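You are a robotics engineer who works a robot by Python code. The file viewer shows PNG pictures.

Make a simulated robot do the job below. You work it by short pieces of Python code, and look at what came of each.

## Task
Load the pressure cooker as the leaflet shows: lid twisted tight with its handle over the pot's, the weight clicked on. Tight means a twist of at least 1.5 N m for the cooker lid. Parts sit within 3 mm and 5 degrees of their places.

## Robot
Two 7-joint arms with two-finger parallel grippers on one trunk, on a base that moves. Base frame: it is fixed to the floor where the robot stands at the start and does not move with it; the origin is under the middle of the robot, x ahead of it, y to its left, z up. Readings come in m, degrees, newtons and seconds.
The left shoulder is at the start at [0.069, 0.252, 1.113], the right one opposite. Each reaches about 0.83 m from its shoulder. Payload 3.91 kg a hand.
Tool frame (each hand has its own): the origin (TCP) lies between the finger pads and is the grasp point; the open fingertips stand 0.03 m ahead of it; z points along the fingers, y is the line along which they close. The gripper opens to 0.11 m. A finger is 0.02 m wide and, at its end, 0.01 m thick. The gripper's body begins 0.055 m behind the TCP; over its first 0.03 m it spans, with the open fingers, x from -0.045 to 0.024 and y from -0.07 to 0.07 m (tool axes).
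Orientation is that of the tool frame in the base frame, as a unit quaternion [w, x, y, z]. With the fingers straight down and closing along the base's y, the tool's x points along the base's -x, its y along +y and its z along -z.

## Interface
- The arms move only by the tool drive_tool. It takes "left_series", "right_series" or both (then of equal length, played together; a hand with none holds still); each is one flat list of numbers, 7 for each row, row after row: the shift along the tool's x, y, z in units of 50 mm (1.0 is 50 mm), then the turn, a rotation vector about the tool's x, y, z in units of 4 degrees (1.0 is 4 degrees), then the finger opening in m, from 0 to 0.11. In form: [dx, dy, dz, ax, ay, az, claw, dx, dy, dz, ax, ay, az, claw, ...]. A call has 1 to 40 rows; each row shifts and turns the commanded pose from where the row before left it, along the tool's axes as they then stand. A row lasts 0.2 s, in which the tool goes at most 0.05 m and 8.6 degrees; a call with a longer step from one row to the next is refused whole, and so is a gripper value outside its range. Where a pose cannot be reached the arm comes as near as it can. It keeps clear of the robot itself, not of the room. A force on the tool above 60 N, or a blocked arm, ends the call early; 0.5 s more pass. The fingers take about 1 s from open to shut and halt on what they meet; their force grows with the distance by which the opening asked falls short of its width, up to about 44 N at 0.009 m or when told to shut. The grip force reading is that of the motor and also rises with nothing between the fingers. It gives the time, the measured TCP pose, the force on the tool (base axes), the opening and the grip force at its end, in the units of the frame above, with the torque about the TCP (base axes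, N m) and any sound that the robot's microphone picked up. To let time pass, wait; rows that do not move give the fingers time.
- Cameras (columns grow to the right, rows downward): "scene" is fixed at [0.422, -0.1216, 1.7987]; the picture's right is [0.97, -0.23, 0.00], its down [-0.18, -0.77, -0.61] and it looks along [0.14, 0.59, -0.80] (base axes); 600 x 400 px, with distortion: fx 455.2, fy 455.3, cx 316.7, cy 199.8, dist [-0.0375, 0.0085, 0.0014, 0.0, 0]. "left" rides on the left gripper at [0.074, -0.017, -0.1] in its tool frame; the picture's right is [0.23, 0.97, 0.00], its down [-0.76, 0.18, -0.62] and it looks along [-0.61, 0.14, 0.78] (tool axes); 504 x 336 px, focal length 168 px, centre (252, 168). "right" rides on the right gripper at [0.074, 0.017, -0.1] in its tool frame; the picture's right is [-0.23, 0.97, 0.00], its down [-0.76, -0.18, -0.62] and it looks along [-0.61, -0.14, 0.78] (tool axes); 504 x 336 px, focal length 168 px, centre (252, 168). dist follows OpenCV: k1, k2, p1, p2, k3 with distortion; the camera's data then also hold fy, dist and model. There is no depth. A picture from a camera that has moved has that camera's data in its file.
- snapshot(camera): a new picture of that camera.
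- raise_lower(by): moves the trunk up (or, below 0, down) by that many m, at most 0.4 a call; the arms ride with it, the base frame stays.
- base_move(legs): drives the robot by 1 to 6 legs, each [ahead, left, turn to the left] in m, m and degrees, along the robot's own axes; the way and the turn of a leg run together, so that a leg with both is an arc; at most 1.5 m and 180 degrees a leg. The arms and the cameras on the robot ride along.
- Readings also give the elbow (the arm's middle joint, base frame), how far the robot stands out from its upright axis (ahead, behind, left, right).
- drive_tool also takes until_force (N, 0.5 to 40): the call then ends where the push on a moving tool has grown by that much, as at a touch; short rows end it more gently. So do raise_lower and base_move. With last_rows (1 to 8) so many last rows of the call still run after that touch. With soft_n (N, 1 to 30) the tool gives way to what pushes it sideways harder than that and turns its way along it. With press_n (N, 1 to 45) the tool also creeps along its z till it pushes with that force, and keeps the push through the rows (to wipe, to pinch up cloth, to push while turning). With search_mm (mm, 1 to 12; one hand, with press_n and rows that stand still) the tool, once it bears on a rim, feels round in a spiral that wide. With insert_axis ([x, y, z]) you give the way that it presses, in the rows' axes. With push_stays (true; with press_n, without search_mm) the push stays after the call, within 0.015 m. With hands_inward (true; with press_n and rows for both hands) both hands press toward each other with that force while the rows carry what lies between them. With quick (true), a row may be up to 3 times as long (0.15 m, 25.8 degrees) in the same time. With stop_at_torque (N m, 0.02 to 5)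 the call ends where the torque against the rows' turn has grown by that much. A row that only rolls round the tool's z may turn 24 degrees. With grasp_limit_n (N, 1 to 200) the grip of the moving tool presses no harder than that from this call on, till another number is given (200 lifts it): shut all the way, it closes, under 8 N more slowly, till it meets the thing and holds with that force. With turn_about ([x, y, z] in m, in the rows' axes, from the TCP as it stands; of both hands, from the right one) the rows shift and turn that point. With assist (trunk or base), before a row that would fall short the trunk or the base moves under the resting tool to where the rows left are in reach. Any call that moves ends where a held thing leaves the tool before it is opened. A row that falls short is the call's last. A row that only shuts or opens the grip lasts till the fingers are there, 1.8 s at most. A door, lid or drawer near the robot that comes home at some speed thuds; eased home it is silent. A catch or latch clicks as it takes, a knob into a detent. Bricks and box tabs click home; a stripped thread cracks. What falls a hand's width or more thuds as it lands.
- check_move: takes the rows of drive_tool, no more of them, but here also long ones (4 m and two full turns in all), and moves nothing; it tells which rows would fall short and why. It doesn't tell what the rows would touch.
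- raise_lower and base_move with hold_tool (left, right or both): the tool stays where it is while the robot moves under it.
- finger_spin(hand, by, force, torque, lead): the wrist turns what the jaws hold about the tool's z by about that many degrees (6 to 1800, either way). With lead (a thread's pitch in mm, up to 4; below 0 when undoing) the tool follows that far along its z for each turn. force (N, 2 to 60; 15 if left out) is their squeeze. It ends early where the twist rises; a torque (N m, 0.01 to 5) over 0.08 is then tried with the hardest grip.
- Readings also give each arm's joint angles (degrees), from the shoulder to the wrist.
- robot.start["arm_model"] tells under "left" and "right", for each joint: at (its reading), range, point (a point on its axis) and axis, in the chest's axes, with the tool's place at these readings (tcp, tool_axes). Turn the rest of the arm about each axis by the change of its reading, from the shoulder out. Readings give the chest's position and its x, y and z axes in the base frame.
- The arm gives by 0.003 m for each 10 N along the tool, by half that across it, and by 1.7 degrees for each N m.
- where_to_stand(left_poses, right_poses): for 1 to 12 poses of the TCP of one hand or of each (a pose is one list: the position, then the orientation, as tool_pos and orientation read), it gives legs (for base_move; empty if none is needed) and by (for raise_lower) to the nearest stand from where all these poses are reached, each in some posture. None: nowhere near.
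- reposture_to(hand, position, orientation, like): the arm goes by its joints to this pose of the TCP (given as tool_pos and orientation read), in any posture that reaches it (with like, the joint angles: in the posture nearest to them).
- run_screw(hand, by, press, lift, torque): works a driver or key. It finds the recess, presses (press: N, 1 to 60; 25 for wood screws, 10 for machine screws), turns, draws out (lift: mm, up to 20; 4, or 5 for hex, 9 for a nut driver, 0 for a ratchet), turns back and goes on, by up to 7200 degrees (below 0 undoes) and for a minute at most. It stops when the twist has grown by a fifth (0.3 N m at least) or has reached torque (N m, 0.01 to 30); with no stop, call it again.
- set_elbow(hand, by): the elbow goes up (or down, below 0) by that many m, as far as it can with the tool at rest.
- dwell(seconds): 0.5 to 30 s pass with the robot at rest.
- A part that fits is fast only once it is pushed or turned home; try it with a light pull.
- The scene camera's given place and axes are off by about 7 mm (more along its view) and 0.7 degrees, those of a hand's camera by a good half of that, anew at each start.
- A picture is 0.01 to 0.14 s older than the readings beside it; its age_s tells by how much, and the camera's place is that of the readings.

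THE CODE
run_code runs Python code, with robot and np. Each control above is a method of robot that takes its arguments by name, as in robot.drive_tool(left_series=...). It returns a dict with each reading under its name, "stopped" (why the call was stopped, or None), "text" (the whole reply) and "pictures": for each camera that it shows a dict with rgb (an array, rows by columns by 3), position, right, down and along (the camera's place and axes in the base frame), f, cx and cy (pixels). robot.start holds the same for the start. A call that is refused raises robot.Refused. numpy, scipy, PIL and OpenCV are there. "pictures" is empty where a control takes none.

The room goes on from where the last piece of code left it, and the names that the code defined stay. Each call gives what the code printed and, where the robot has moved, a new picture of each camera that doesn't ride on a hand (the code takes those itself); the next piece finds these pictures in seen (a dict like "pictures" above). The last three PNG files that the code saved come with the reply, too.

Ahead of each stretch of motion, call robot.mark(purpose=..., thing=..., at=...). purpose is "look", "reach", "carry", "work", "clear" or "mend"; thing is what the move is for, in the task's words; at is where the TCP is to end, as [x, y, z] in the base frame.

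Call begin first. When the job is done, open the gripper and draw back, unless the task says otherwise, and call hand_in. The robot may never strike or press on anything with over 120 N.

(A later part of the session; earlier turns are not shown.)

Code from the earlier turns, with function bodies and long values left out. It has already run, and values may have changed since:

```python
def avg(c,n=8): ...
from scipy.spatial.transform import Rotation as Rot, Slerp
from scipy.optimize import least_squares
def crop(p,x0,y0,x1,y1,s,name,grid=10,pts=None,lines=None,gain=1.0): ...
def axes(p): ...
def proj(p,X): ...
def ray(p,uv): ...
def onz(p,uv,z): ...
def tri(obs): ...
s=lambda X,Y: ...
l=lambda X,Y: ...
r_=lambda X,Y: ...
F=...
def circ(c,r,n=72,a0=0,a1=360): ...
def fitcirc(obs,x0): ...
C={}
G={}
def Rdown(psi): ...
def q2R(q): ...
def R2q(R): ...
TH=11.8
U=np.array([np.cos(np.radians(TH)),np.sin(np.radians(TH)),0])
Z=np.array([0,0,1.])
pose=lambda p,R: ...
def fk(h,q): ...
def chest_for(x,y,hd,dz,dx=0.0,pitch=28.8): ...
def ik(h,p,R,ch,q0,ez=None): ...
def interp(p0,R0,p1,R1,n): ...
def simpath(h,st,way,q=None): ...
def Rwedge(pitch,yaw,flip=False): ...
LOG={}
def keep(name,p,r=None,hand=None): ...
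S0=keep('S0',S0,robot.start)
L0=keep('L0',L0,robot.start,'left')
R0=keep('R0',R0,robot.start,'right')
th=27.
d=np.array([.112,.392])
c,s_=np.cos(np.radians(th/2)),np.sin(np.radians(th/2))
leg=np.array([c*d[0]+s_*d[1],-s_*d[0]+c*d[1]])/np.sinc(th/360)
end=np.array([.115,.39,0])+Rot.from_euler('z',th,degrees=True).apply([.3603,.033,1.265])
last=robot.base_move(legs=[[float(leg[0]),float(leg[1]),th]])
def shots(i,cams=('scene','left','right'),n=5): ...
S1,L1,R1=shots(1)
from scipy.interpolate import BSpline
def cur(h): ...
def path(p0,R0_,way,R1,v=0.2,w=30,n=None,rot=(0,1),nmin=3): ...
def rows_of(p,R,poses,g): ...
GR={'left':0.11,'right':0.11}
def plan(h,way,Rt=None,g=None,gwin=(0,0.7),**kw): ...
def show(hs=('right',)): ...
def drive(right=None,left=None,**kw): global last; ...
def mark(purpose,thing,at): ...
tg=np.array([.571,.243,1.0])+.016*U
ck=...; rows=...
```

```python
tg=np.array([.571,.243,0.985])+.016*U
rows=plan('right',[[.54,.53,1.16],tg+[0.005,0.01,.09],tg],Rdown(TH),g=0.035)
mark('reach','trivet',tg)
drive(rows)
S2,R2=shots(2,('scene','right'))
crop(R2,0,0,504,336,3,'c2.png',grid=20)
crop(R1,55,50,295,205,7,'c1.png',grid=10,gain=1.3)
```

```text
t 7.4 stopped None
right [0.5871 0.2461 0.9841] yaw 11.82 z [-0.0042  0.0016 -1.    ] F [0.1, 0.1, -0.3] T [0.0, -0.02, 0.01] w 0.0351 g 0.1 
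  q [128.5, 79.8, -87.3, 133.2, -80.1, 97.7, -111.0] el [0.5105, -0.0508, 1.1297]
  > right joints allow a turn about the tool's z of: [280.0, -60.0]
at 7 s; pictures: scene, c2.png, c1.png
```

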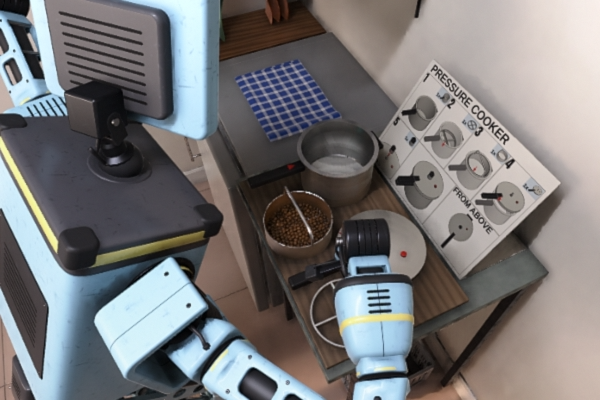

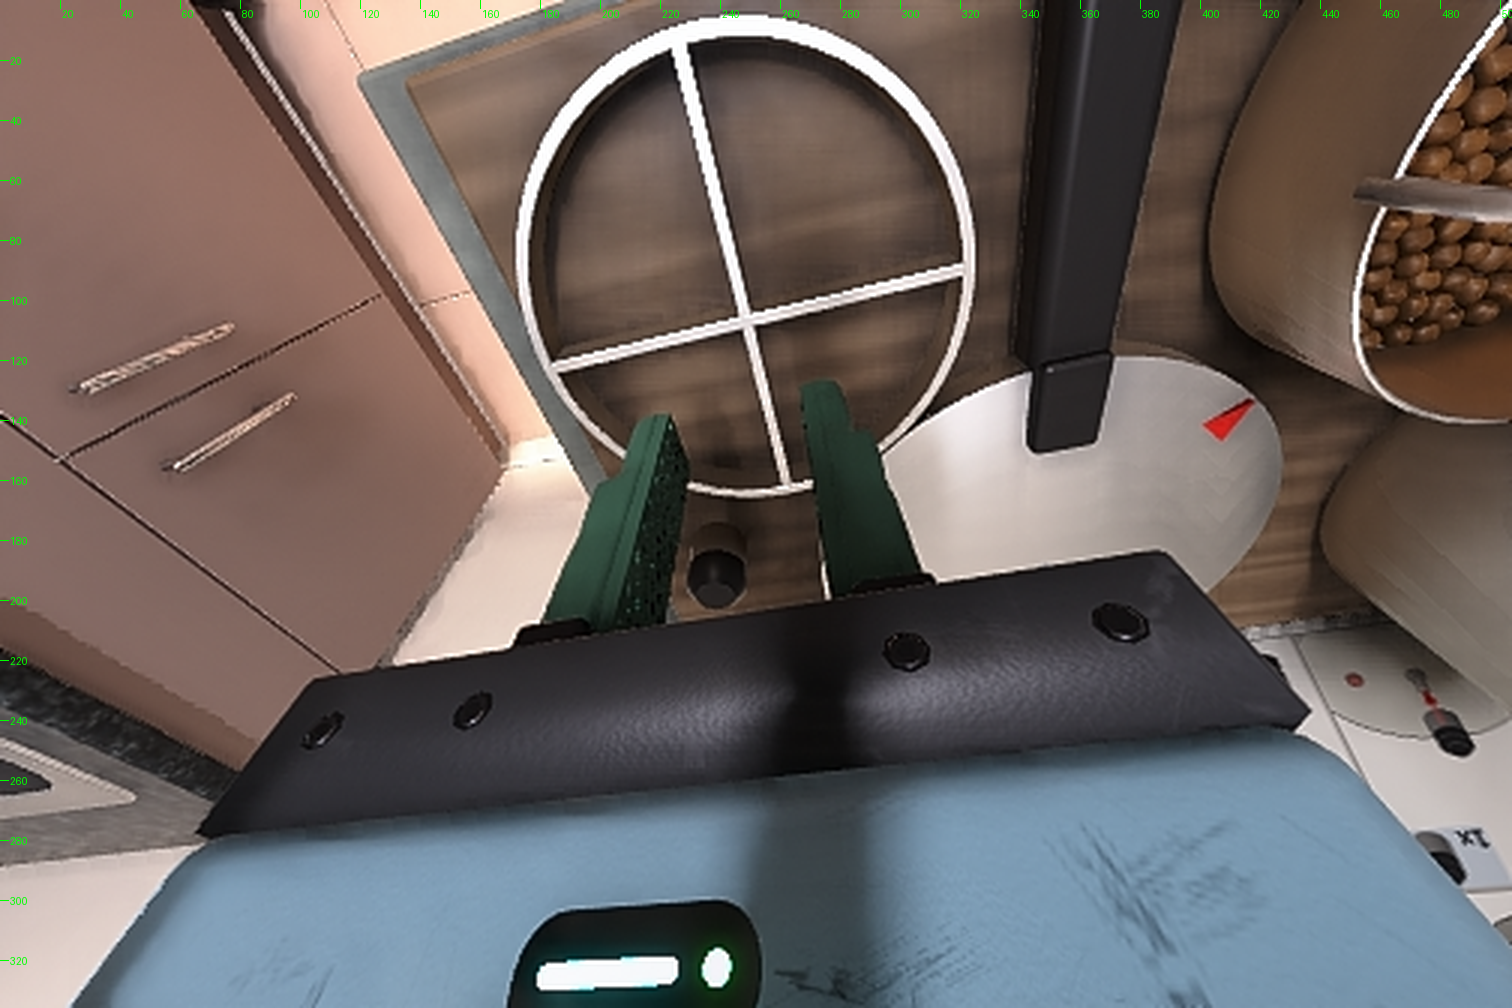

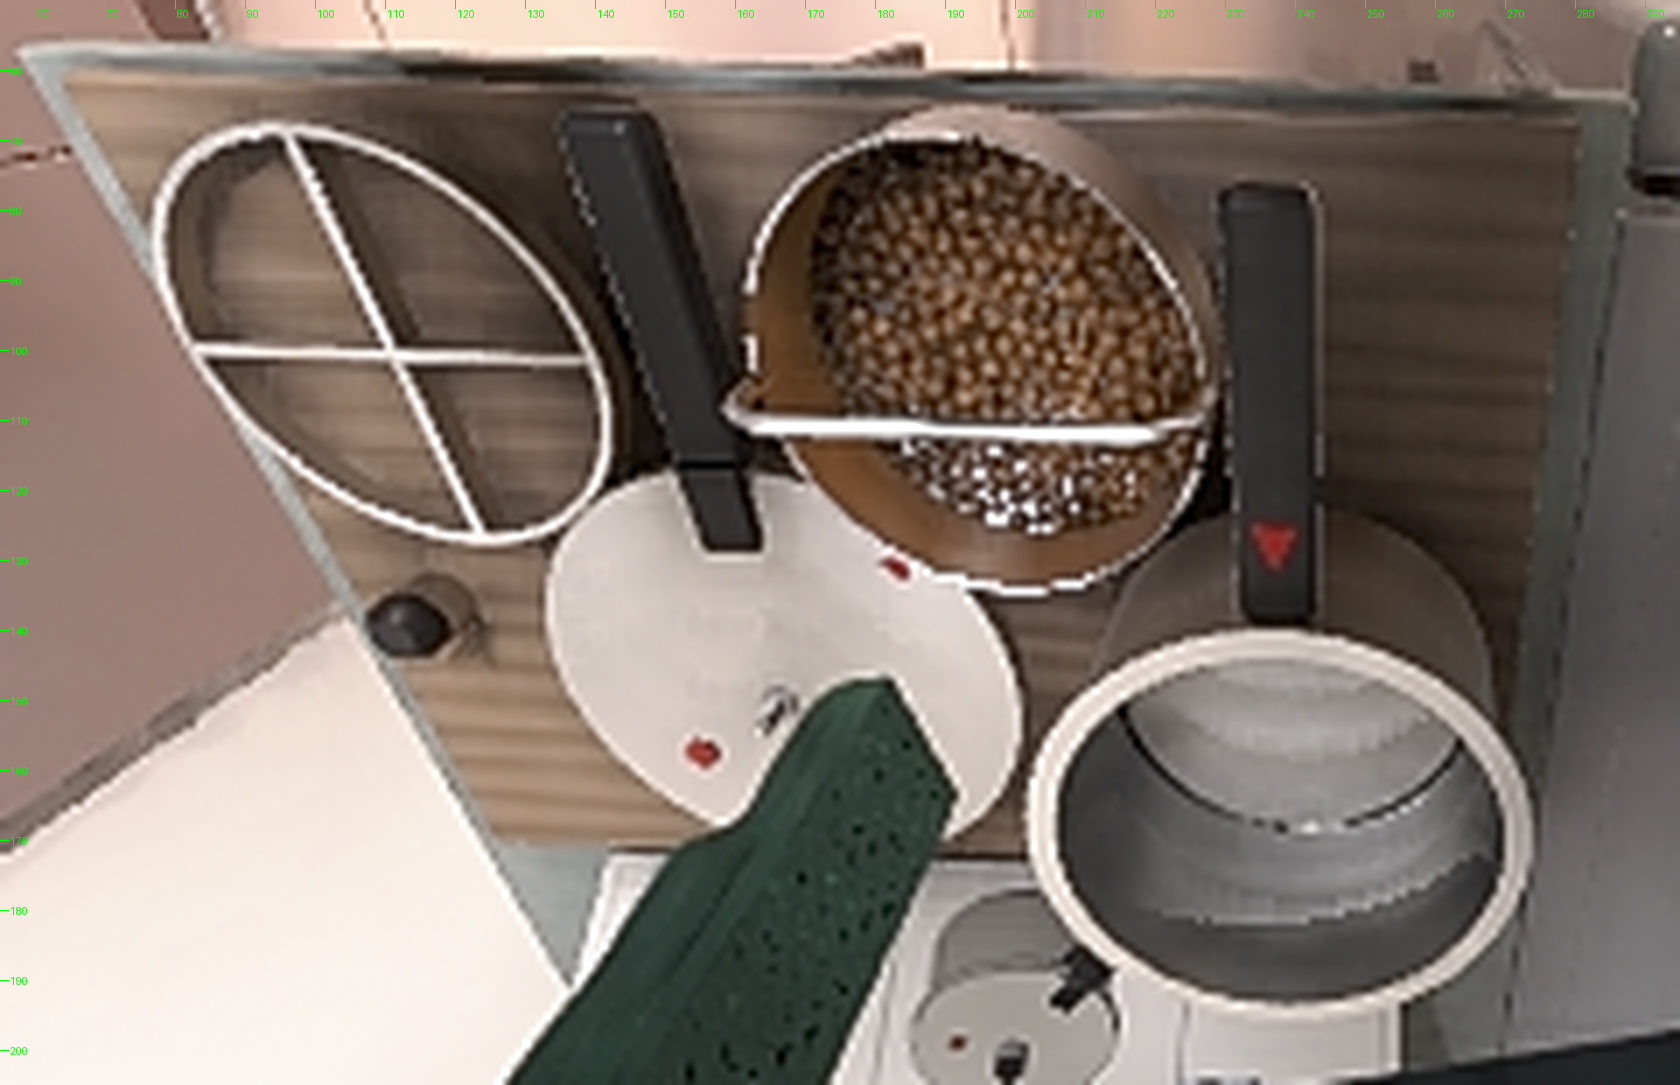

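```python
s=lambda X,Y:('S0',np.array([230+X/6,100+Y/6]))
l=lambda X,Y:('L0',np.array([160+X/8,105+Y/8]))
r_=lambda X,Y:('R0',np.array([285+X/7,20+Y/7]))
r1=lambda X,Y:('R1',np.array([55+X/7,50+Y/7]))
f3=lambda n:(lambda X,Y:(n,np.array([X/3,Y/3])))
r2=f3('R2'); l1=f3('L1')
def nm(p): return 'S0' if 'dist' in p else ('L0' if p['position'][1]>.2 else 'R0')
F={k:[(nm(p),uv) for p,uv in v] for k,v in F.items()}; C={k:[(nm(p),uv) for p,uv in v] for k,v in C.items()}
F['trivc']+=[r1(392,355),r2(747,321)]
F['triv_near']+=[r1(286,131),r2(676,33)]
F['triv_left']+=[r1(594,361),r2(969,268)]
F['triv_far']+=[r1(483,540),r2(788,490)]
F['triv_right']+=[r1(193,349),r2(548,369)]
F['lidtri']+=[r2(1226,421)]
F['lidred']+=[r1(703,752)]
F['lidh_inL']+=[r1(765,551),r2(1096,444)]
F['lidh_inR']+=[r1(705,551),r2(1035,454)]
F['boardNR']+=[r1(63,82),r2(407,85)]
F['boardNL']+=[r1(1578,122),l1(436,184)]
F['venttop']+=[r1(768,725)]
F['bailR']+=[r2(1387,195)]
F['pottri']=[s(364,400),r1(1273,543),l1(177,297)]
F['wtop']=[('S0',np.array([280+1120/9,200+940/9])),r1(393,627),r2(718,588),l(264,578)]
F['boardFR']=[('S0',np.array([1405/3,902/3])),r1(497,838),r_(268,1186)]
F['cloth1']=[s(243,252),l1(572,386),('L0',np.array([1090/3,463/3]))]
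F['cloth2']=[('S0',np.array([705/3,233/3])),l1(828,494),('L0',np.array([1354/3,465/3])),('R1',np.array([1253/3,361/3]))]
for k in('weight','pothend'): F.pop(k)
C['pot_in']+=[r1(1058,825),r1(1270,659),r1(1505,830),r1(1290,1001),r1(1120,712),r1(1440,716),r1(1440,958),r1(1130,950),l1(43,370),l1(110,335),l1(310,480),l1(260,516),l1(230,375),l1(130,472)]
C['pot_out']+=[r1(1028,825),r1(1270,629),r1(1532,830),r1(1290,1019),r1(1100,692),r1(1460,700),l1(24,365),l1(100,320),l1(326,482),l1(240,364)]
C['pan']+=[r1(750,300),r1(940,137),r1(1030,592),r1(1170,255),r1(1180,500),r2(1357,310),r2(1485,421),r2(1450,90),r2(1385,392)]
C['lid']+=[r1(546,605),r1(1023,720),r1(620,760),r1(650,478),r2(1282,465),r2(1150,357),r2(960,396),r2(1245,555),r2(1240,383)]
C['triv']+=[r1(159,240),r1(607,420),r1(300,470),r1(480,208),r2(522,250),r2(735,26),r2(900,98),r2(580,102),r2(920,408),r2(600,440),r2(750,493)]
C.pop('potbase'); C.pop('panbase')
TIP=[('R1',np.array([546,441])/3,-.0549),('R1',np.array([944,352])/3,.0549),('R2',np.array([670,415])/3,-.0175),('R2',np.array([802,383])/3,.0175),
     ('L1',np.array([544,352])/3,-.0551),('L1',np.array([942,441])/3,.0551)]
CAL={'scene':np.zeros(6),'left':np.zeros(6),'right':np.zeros(6)}
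def corr(p,c=None,e=None):
    c=CAL[p['hand'] or 'scene'] if c is None else c
    if e is not None: c=c+e
    A=axes(p); q={k:v for k,v in p.items()}
    q['position']=np.array(p['position'])+A@c[:3]; A=A@Rot.from_rotvec(c[3:]).as_matrix()
    q['right'],q['down'],q['along']=A.T; return q
def bundle(verbose=True):
    global CAL,FX,G,EPS
    fk_=list(F); ck=list(C); ims=sorted({n for v in list(F.values())+list(C.values()) for n,_ in v}); hi=[n for n in ims if LOG[n]['hand']]
    x0=np.r_[np.zeros(18+6*len(hi)),np.concatenate([tri([(corr(LOG[n]),uv) for n,uv in F[k]])[0] for k in fk_]),np.concatenate([G[k] for k in ck]),[.009,.029]]
    def unpack(x):
        cal={'scene':x[0:6],'left':x[6:12],'right':x[12:18]}; o=18
        eps={n:x[o+6*i:o+6*i+6] for i,n in enumerate(hi)}; o+=6*len(hi)
        fx={k:x[o+3*i:o+3*i+3] for i,k in enumerate(fk_)}; o+=3*len(fk_)
        g={k:x[o+4*i:o+4*i+4] for i,k in enumerate(ck)}
        return cal,eps,fx,g
    FO={n:[(k,uv) for k in fk_ for m,uv in F[k] if m==n] for n in ims}; CO={n:[(k,uv) for k in ck for m,uv in C[k] if m==n] for n in ims}
    def res(x):
        cal,eps,fx,g=unpack(x); r=[]
        cam={n:corr(LOG[n],cal[LOG[n]['hand'] or 'scene'],eps.get(n)) for n in ims}
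        for n in ims:
            if FO[n]: r.append(((proj(cam[n],np.array([fx[k] for k,_ in FO[n]]))-np.array([uv for _,uv in FO[n]]))/0.4).ravel())
            if CO[n]:
                gg=np.array([g[k] for k,_ in CO[n]]); d=ray(cam[n],np.array([uv for _,uv in CO[n]])); o=cam[n]['position']
                t=(gg[:,2]-o[2])/d[:,2]; X=o+d*t[:,None]
                r.append((np.linalg.norm(X[:,:2]-gg[:,:2],axis=1)-gg[:,3])/(t/cam[n]['f'])/0.4)
        for n,uv,y in TIP:
            h=LOG[n]['hand']; rr=LOG[n]['r']; X=np.array(rr[h+'_tool_pos'])+q2R(rr[h+'_orientation'])@[x[-2],y,x[-1]]
            r.append((proj(corr(LOG[n],cal[h]),X)[0]-uv)/0.7)
        r.append((x[-2:]-[.009,.029])/.001)
        r.append(cal['scene']/np.r_[.005,.005,.008,[.008]*3])
        for h in('left','right'): r.append(cal[h]/np.r_[.003,.003,.004,[.005]*3])
        for n in hi: r.append(eps[n]/np.r_[[.0005]*3,[.0015]*3])
        return np.concatenate(r)
    o=least_squares(res,x0,loss='soft_l1',f_scale=1.5,x_scale=0.001,max_nfev=25)
    CAL,EPS,FX,g=unpack(o.x); G.update(g)
    if verbose:
        print('rms',np.sqrt(np.mean(o.fun**2)),'tip',o.x[-2:])
        for k,v in CAL.items(): print(k,v[:3]*1000,np.degrees(v[3:]))
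        for k,v in EPS.items(): print(k,np.round(v[:3]*1000,2),np.round(np.degrees(v[3:]),2))
        for k,v in FX.items(): print(k,v,max(np.abs(proj(cam_(n),v)[0]-uv).max() for n,uv in F[k]).round(1))
        for k in ck: print(k,G[k])
EPS={}
def cam_(n): return corr(LOG[n],None,EPS.get(n))
bundle()
```

```text
rms 0.9108888453838907 tip [0.0094 0.0283]
scene [ 0.9809  2.4635 13.3756] [ 0.1886 -0.0356 -0.2653]
left [2.34   0.3542 6.2142] [-0.3626  0.0716  0.0727]
right [ 2.5225 -1.0261  7.8278] [-0.0631  0.164   0.1159]
L0 [-0.08 -0.11 -0.09] [ 0.02 -0.01  0.13]
L1 [ 0.01  0.24 -0.1 ] [-0.06  0.   -0.08]
R0 [0.23 0.12 0.07] [-0.07  0.01  0.03]
R1 [-0.05 -0.01 -0.08] [ 0.03  0.02 -0.02]
R2 [-0.09 -0.26  0.13] [ 0.03 -0.01 -0.02]
trivc [0.5736 0.247  0.9054] 0.2
triv_near [0.5013 0.2316 0.9046] 0.6
triv_left [0.5585 0.3193 0.9052] 0.2
triv_far [0.6472 0.2622 0.9041] 0.2
triv_right [0.5892 0.1746 0.905 ] 0.4
lidtri [0.6156 0.4306 0.9081] 0.2
lidred [0.7293 0.3444 0.9163] 0.2
lidh_inL [0.6196 0.3787 0.9149] 0.5
lidh_inR [0.6234 0.3565 0.9158] 0.3
boardNR [0.5091 0.1503 0.888 ] 0.8
boardNL [0.3979 0.655  0.8881] 0.7
venttop [0.6904 0.3836 0.9367] 0.4
bailR [0.5354 0.3961 0.9449] 0.9
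bailL [0.5035 0.551  0.9418] 0.6
pottri [0.5255 0.5791 1.0011] 1.3
wtop [0.6891 0.2292 0.9218] 0.7
boardFR [0.8367 0.2196 0.887 ] 0.3
cloth1 [0.5062 0.817  0.8508] 0.9
cloth2 [0.4388 1.1427 0.8447] 0.6
pot_in [0.643  0.605  1.014  0.0844]
pot_out [0.6431 0.6048 1.0139 0.0954]
pan [0.5185 0.4715 0.9455 0.0773]
lid [0.6919 0.3822 0.9043 0.1025]
triv [0.5743 0.2469 0.9047 0.074 ]
at 7 s; pictures: none, as the robot has not moved
```

```python
TIP0=TIP; TIP=[]
bundle()
TIP=[(n,uv,y+np.sign(y)*.0012) for n,uv,y in TIP0]
bundle()
c=cam_('R2'); t=G['triv']
crop(c,160,0,440,215,6,'c1.png',gain=1.5,pts=np.r_[proj(c,circ([t[0],t[1],.888],t[3]-.0025,40)),proj(c,circ([*G['lid'][:2],.888],G['lid'][3],60)),proj(c,circ([*G['pan'][:2],.888],G['pan'][3],60)),proj(c,circ([*FX['wtop'][:2],.888],.014,16))])
```

```text
rms 0.8863927039422826 tip [0.009 0.029]
scene [-0.7739  1.905   7.894 ] [ 0.229  -0.0979 -0.1828]
left [ 0.4967  1.9982 -1.1721] [-0.2943  0.0853  0.193 ]
right [ 0.221  -0.2322  0.817 ] [-0.0821  0.1459  0.1734]
L0 [-0.05 -0.16  0.04] [ 0.03 -0.01  0.1 ]
L1 [ 0.06  0.22 -0.05] [-0.06  0.02 -0.07]
R0 [0.14 0.17 0.15] [-0.08 -0.02  0.03]
R1 [-0.02 -0.03 -0.1 ] [ 0.03  0.04 -0.01]
R2 [-0.11 -0.15 -0.03] [ 0.03 -0.01 -0.01]
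trivc [0.5697 0.2448 0.912 ] 0.2
triv_near [0.4975 0.2294 0.9112] 0.6
triv_left [0.5547 0.3169 0.9118] 0.1
triv_far [0.6431 0.2598 0.9107] 0.3
triv_right [0.5853 0.1725 0.9115] 0.4
lidtri [0.6118 0.428  0.9147] 0.2
lidred [0.7251 0.3418 0.9229] 0.2
lidh_inL [0.6157 0.3762 0.9216] 0.5
lidh_inR [0.6195 0.3539 0.9225] 0.3
boardNR [0.5052 0.1484 0.8945] 0.8
boardNL [0.3946 0.652  0.8957] 0.7
venttop [0.6864 0.3809 0.9434] 0.4
bailR [0.5317 0.3936 0.9514] 1.0
bailL [0.5001 0.5485 0.9484] 0.7
pottri [0.522  0.5761 1.008 ] 1.3
wtop [0.685  0.2268 0.9283] 0.7
boardFR [0.8322 0.2172 0.8937] 0.3
cloth1 [0.5026 0.8134 0.8586] 0.9
cloth2 [0.4357 1.1375 0.8536] 0.6
pot_in [0.6393 0.6018 1.0208 0.0842]
pot_out [0.6394 0.6017 1.0207 0.0951]
pan [0.5149 0.469  0.952  0.0772]
lid [0.6879 0.3795 0.911  0.1023]
triv [0.5704 0.2447 0.9113 0.0738]
rms 0.8940782532885411 tip [0.0093 0.0285]
scene [ 0.0949  1.5904 11.7742] [ 0.2177 -0.066  -0.2634]
left [2.265 0.777 3.504] [-0.386   0.1039  0.0755]
right [ 2.6217 -0.4965  4.834 ] [-0.0709  0.1665  0.1156]
L0 [-0.06 -0.1  -0.09] [ 0.02 -0.01  0.13]
L1 [ 0.02  0.24 -0.1 ] [-0.06  0.01 -0.08]
R0 [0.2  0.12 0.1 ] [-0.07 -0.    0.03]
R1 [-0.05 -0.03 -0.04] [ 0.03  0.03 -0.02]
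R2 [-0.11 -0.24  0.08] [ 0.03 -0.01 -0.02]
trivc [0.5721 0.2471 0.9083] 0.2
triv_near [0.4999 0.2317 0.9075] 0.6
triv_left [0.557  0.3194 0.9081] 0.2
triv_far [0.6456 0.2623 0.907 ] 0.2
triv_right [0.5877 0.1748 0.9079] 0.4
lidtri [0.614  0.4306 0.911 ] 0.2
lidred [0.7276 0.3445 0.9192] 0.2
lidh_inL [0.6181 0.3787 0.9178] 0.5
lidh_inR [0.6219 0.3565 0.9188] 0.3
boardNR [0.5076 0.1506 0.8909] 0.8
boardNL [0.3965 0.6547 0.8912] 0.7
venttop [0.6888 0.3836 0.9397] 0.4
bailR [0.5339 0.396  0.9478] 0.9
bailL [0.502  0.5509 0.9447] 0.7
pottri [0.524  0.579  1.0039] 1.3
wtop [0.6875 0.2293 0.9247] 0.7
boardFR [0.8349 0.2198 0.8899] 0.3
cloth1 [0.5046 0.8165 0.8541] 0.9
cloth2 [0.4372 1.1415 0.8485] 0.6
pot_in [0.6414 0.6048 1.0169 0.0843]
pot_out [0.6416 0.6047 1.0167 0.0953]
pan [0.517  0.4715 0.9484 0.0773]
lid [0.6903 0.3822 0.9072 0.1024]
triv [0.5728 0.247  0.9076 0.0739]
at 7 s; pictures: c1.png
```

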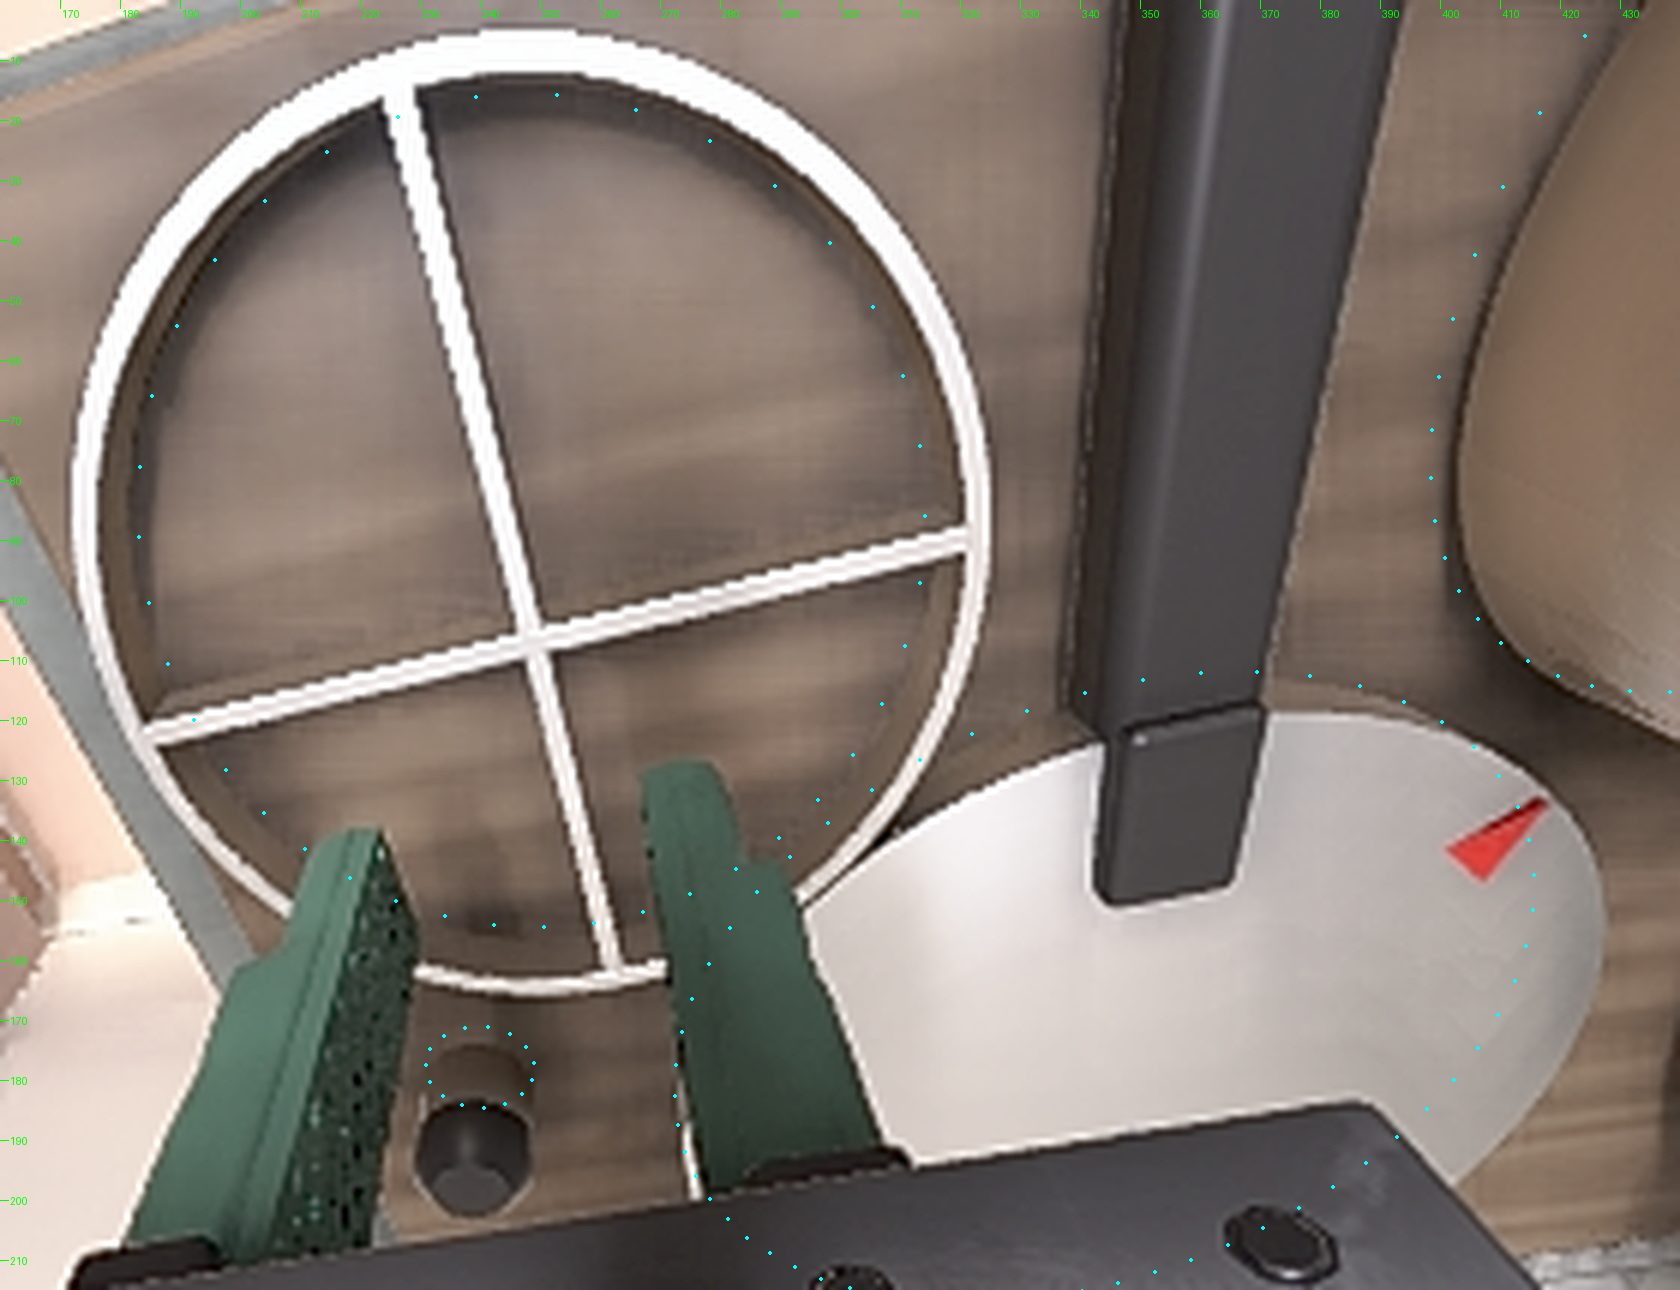

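```python
TH=12.0; U=np.array([np.cos(np.radians(TH)),np.sin(np.radians(TH)),0]); V=np.array([-U[1],U[0],0])
tg=np.array([.5722,.2465,.9275])+.0165*U
mark('reach','trivet',tg)
drive(plan('right',[tg],Rdown(TH),g=0.022,v=0.07))
R3,=shots(3,('right',))
crop(R3,100,0,420,240,5,'c2.png',grid=10,gain=1.3)
```

```text
t 9.0 stopped None
right [0.5884 0.2509 0.928 ] yaw 11.82 z [ 0.002   0.0002 -1.    ] F [-0.4, -0.1, 0.4] T [0.03, 0.0, -0.01] w 0.0221 g 0.0 
  q [120.8, 79.9, -91.0, 134.4, -89.3, 90.5, -110.6] el [0.5132, -0.0505, 1.1143]
  > right joints allow a turn about the tool's z of: [280.0, -60.0]
at 9 s; pictures: scene, c2.png
```

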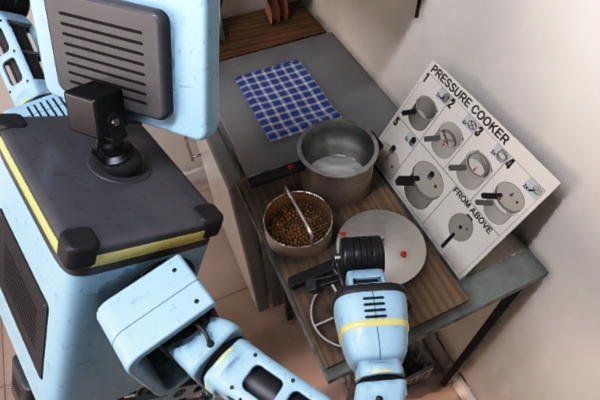

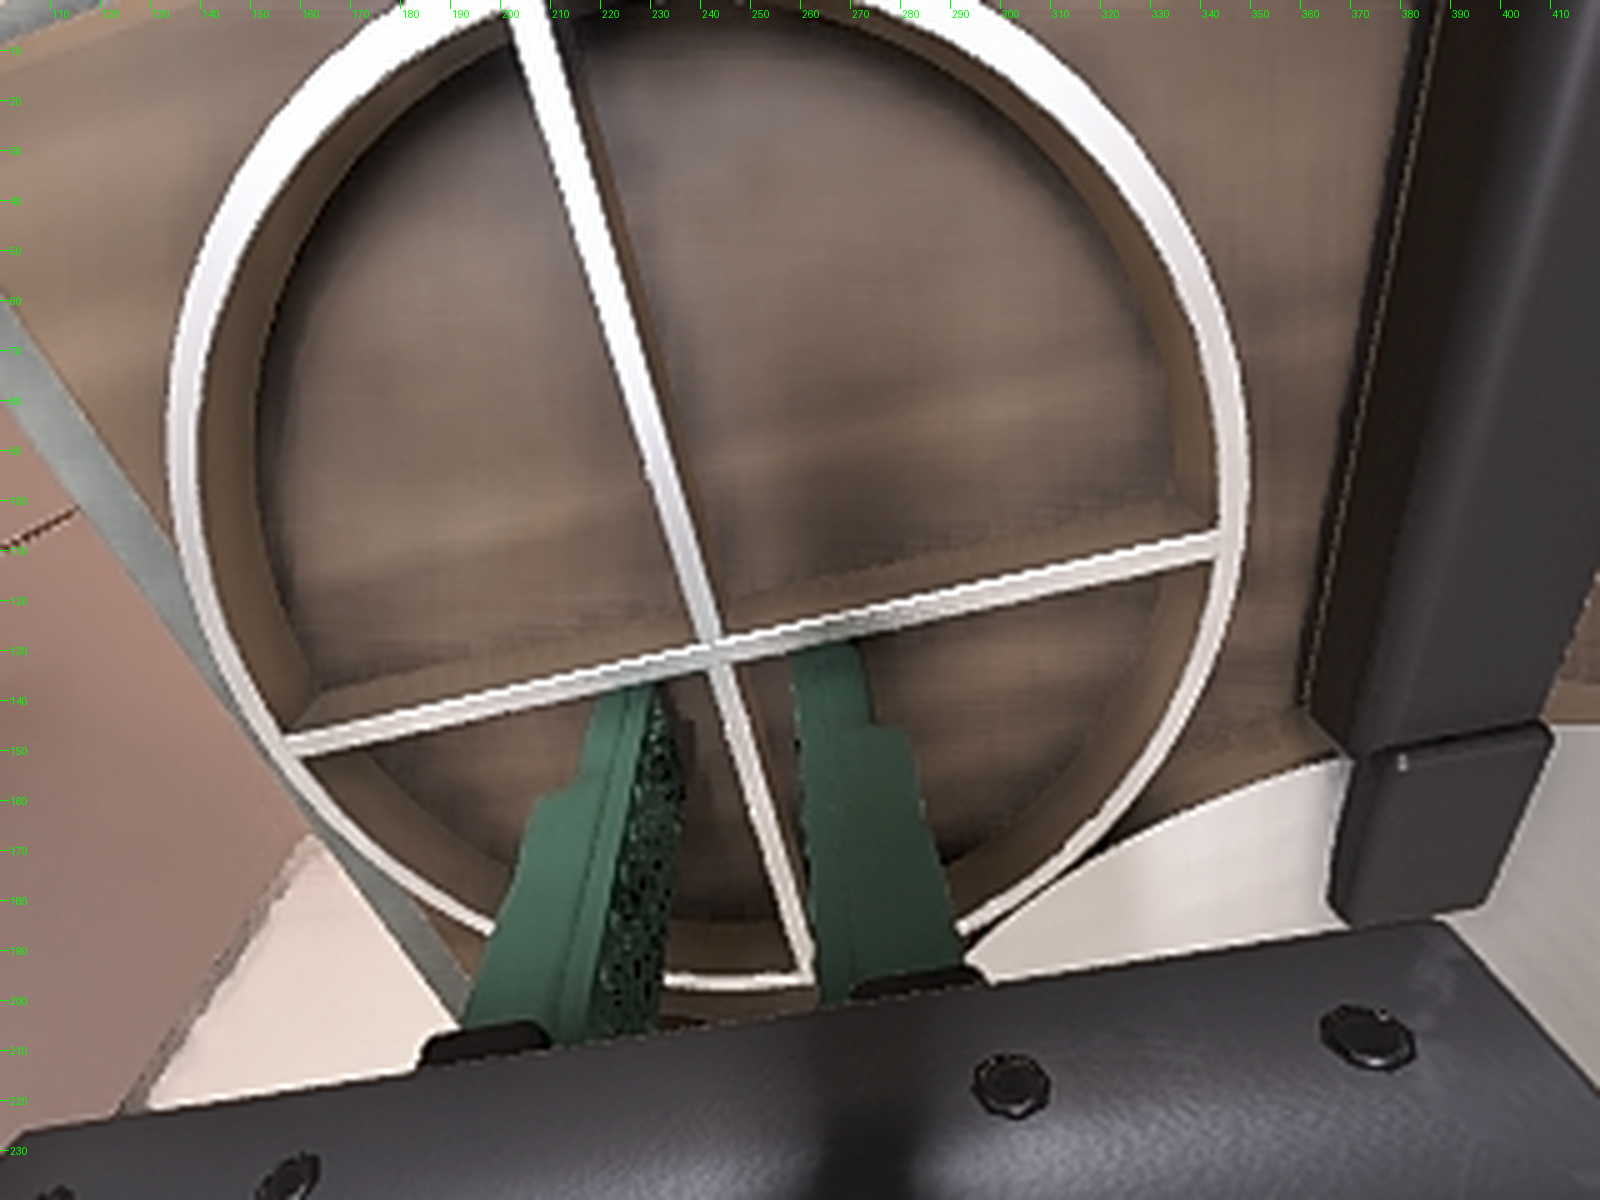

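```python
r3=lambda X,Y:('R3',np.array([100+X/5,Y/5]))
F['trivc']+=[r3(716,654)]; F['triv_left']+=[r3(1230,542)]; F['triv_right']+=[r3(283,750)]
F['lidh_inL']+=[r3(1483,906)]
C['triv']+=[r3(183,430),r3(1234,480),r3(730,982),r3(310,118),r3(1095,150),r3(430,888),r3(1100,822)]
drive([0,0,0,0,0,0,0.0])
R4,=shots(4,('right',))
crop(R4,100,0,420,240,4,'c2.png',grid=10,gain=1.3)
bundle()
```

```text
t 9.5 stopped None
right [0.5883 0.2509 0.9279] yaw 11.82 z [ 0.002   0.0002 -1.    ] F [-0.3, -0.1, -1.0] T [-0.02, -0.03, 0.05] w 0.0031 g 43.5 
  q [120.8, 79.9, -91.0, 134.4, -89.3, 90.5, -110.7] el [0.5132, -0.0505, 1.1143]
  > right joints allow a turn about the tool's z of: [280.0, -60.0]
rms 0.8987941701158403 tip [0.0093 0.0285]
scene [-0.1146  1.5802 11.3752] [ 0.195  -0.0414 -0.2414]
left [2.2758 0.8463 3.604 ] [-0.3685  0.0824  0.0838]
right [ 2.7957 -0.4668  4.8711] [-0.0858  0.1114  0.1049]
L0 [-0.11 -0.11 -0.11] [ 0.03 -0.02  0.13]
L1 [ 0.04  0.24 -0.07] [-0.06  0.02 -0.08]
R0 [0.14 0.1  0.05] [-0.06  0.    0.03]
R1 [-0.07 -0.09  0.02] [ 0.04  0.04 -0.01]
R2 [-0.46 -0.33  0.08] [ 0.04 -0.03 -0.02]
R3 [ 0.44  0.18 -0.02] [-0.03  0.01 -0.01]
trivc [0.5722 0.2466 0.9081] 0.2
triv_near [0.4998 0.2313 0.9074] 0.6
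triv_left [0.5571 0.3189 0.9077] 0.2
triv_far [0.6457 0.2618 0.9068] 0.2
triv_right [0.5878 0.1744 0.9077] 0.4
lidtri [0.6142 0.4302 0.9106] 0.2
lidred [0.7278 0.344  0.9189] 0.2
lidh_inL [0.6182 0.3782 0.9178] 0.4
lidh_inR [0.622  0.3561 0.9185] 0.3
boardNR [0.5076 0.1501 0.8909] 0.8
boardNL [0.3967 0.6546 0.8908] 0.6
venttop [0.6889 0.3832 0.9394] 0.4
bailR [0.534  0.3957 0.9475] 0.9
bailL [0.5023 0.5507 0.9442] 0.6
pottri [0.5242 0.5788 1.0036] 1.3
wtop [0.6876 0.2288 0.9245] 0.7
boardFR [0.835  0.2192 0.8898] 0.3
cloth1 [0.5049 0.8165 0.8535] 0.9
cloth2 [0.4377 1.1419 0.8475] 0.6
pot_in [0.6417 0.6046 1.0165 0.0844]
pot_out [0.6418 0.6044 1.0163 0.0953]
pan [0.5171 0.4711 0.9481 0.0773]
lid [0.6905 0.3817 0.9069 0.1025]
triv [0.5727 0.2465 0.9074 0.0739]
at 10 s; pictures: scene, c2.png
```

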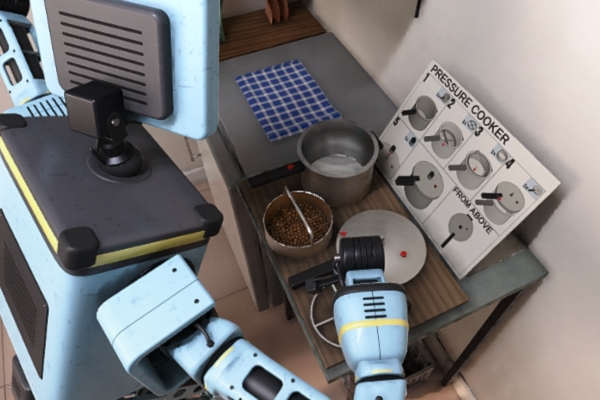

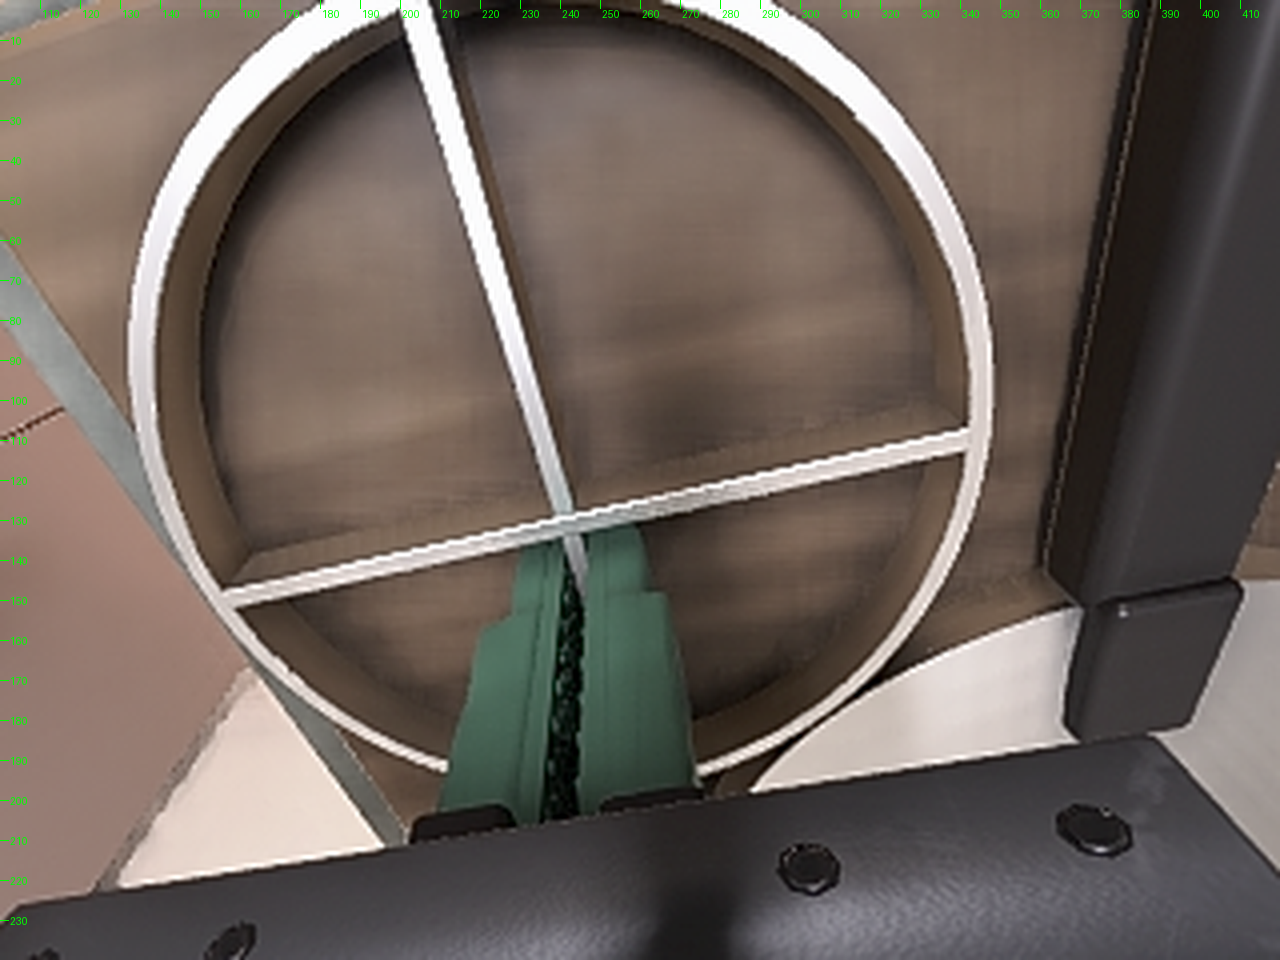

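```python
pot=np.array([.6417,.6045,0]); p,R=cur('right')
tg=pot+.0165*U+1.07*Z
way=[p+[0,0,.165],tg+[0,0,.035],tg]
for a,b,f in path(p,R,way,Rdown(TH)): print(a,round(np.linalg.norm((a-.0165*U-pot)[:2]),3),round(np.linalg.norm((a-.0165*U)[:2]-G['pan'][:2]),3))
rows=plan('right',way,Rdown(TH))
ck=robot.check_move(right_series=rows+[0,0,2.8,0,0,0,0]); print(ck['text'])
ok=all(a[2]-.036>1.03 for a,b,f in path(p,R,way,Rdown(TH)) if np.linalg.norm((a-.0165*U-pot)[:2])<.185)
if ok and ck['text'].startswith('every'):
    mark('carry','trivet',tg); drive(rows)
    S5,L5,R5=shots(5)
    crop(R5,60,0,440,240,4,'c2.png',grid=10,gain=1.2)
    crop(L5,0,40,200,220,6,'c1.png',grid=10,gain=1.3)
```

```text
[0.5883 0.2509 0.9329] 0.364 0.23
[0.5884 0.2516 0.9477] 0.363 0.23
[0.589  0.2546 0.9723] 0.36 0.227
[0.5909 0.264  1.0057] 0.35 0.218
[0.5946 0.2835 1.0399] 0.331 0.201
[0.6002 0.3121 1.0666] 0.301 0.176
[0.607  0.3468 1.0844] 0.266 0.148
[0.6143 0.3844 1.0944] 0.228 0.121
[0.6218 0.4231 1.0987] 0.188 0.102
[0.6294 0.4621 1.0997] 0.149 0.097
[0.637  0.501  1.0996] 0.109 0.107
[0.6446 0.5399 1.0976] 0.069 0.129
[0.6512 0.5737 1.0928] 0.035 0.154
[0.6557 0.5967 1.085 ] 0.011 0.173
[0.6577 0.607  1.0748] 0.001 0.182
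[0.6578 0.6079 1.07  ] 0.0 0.182
every row is in reach
t 13.1 stopped None
right [0.6572 0.6058 1.0698] yaw 11.82 z [ 0.004   0.0004 -1.    ] F [-0.4, -0.7, -0.1] T [-0.03, -0.01, 0.0] w 0.003 g 43.5 
  q [134.0, 11.3, -88.5, 66.2, -78.3, 100.0, -109.0] el [0.588, 0.3129, 1.2004]
  > right joints allow a turn about the tool's z of: [290.0, -60.0]
at 13 s; pictures: scene, c2.png, c1.png
```

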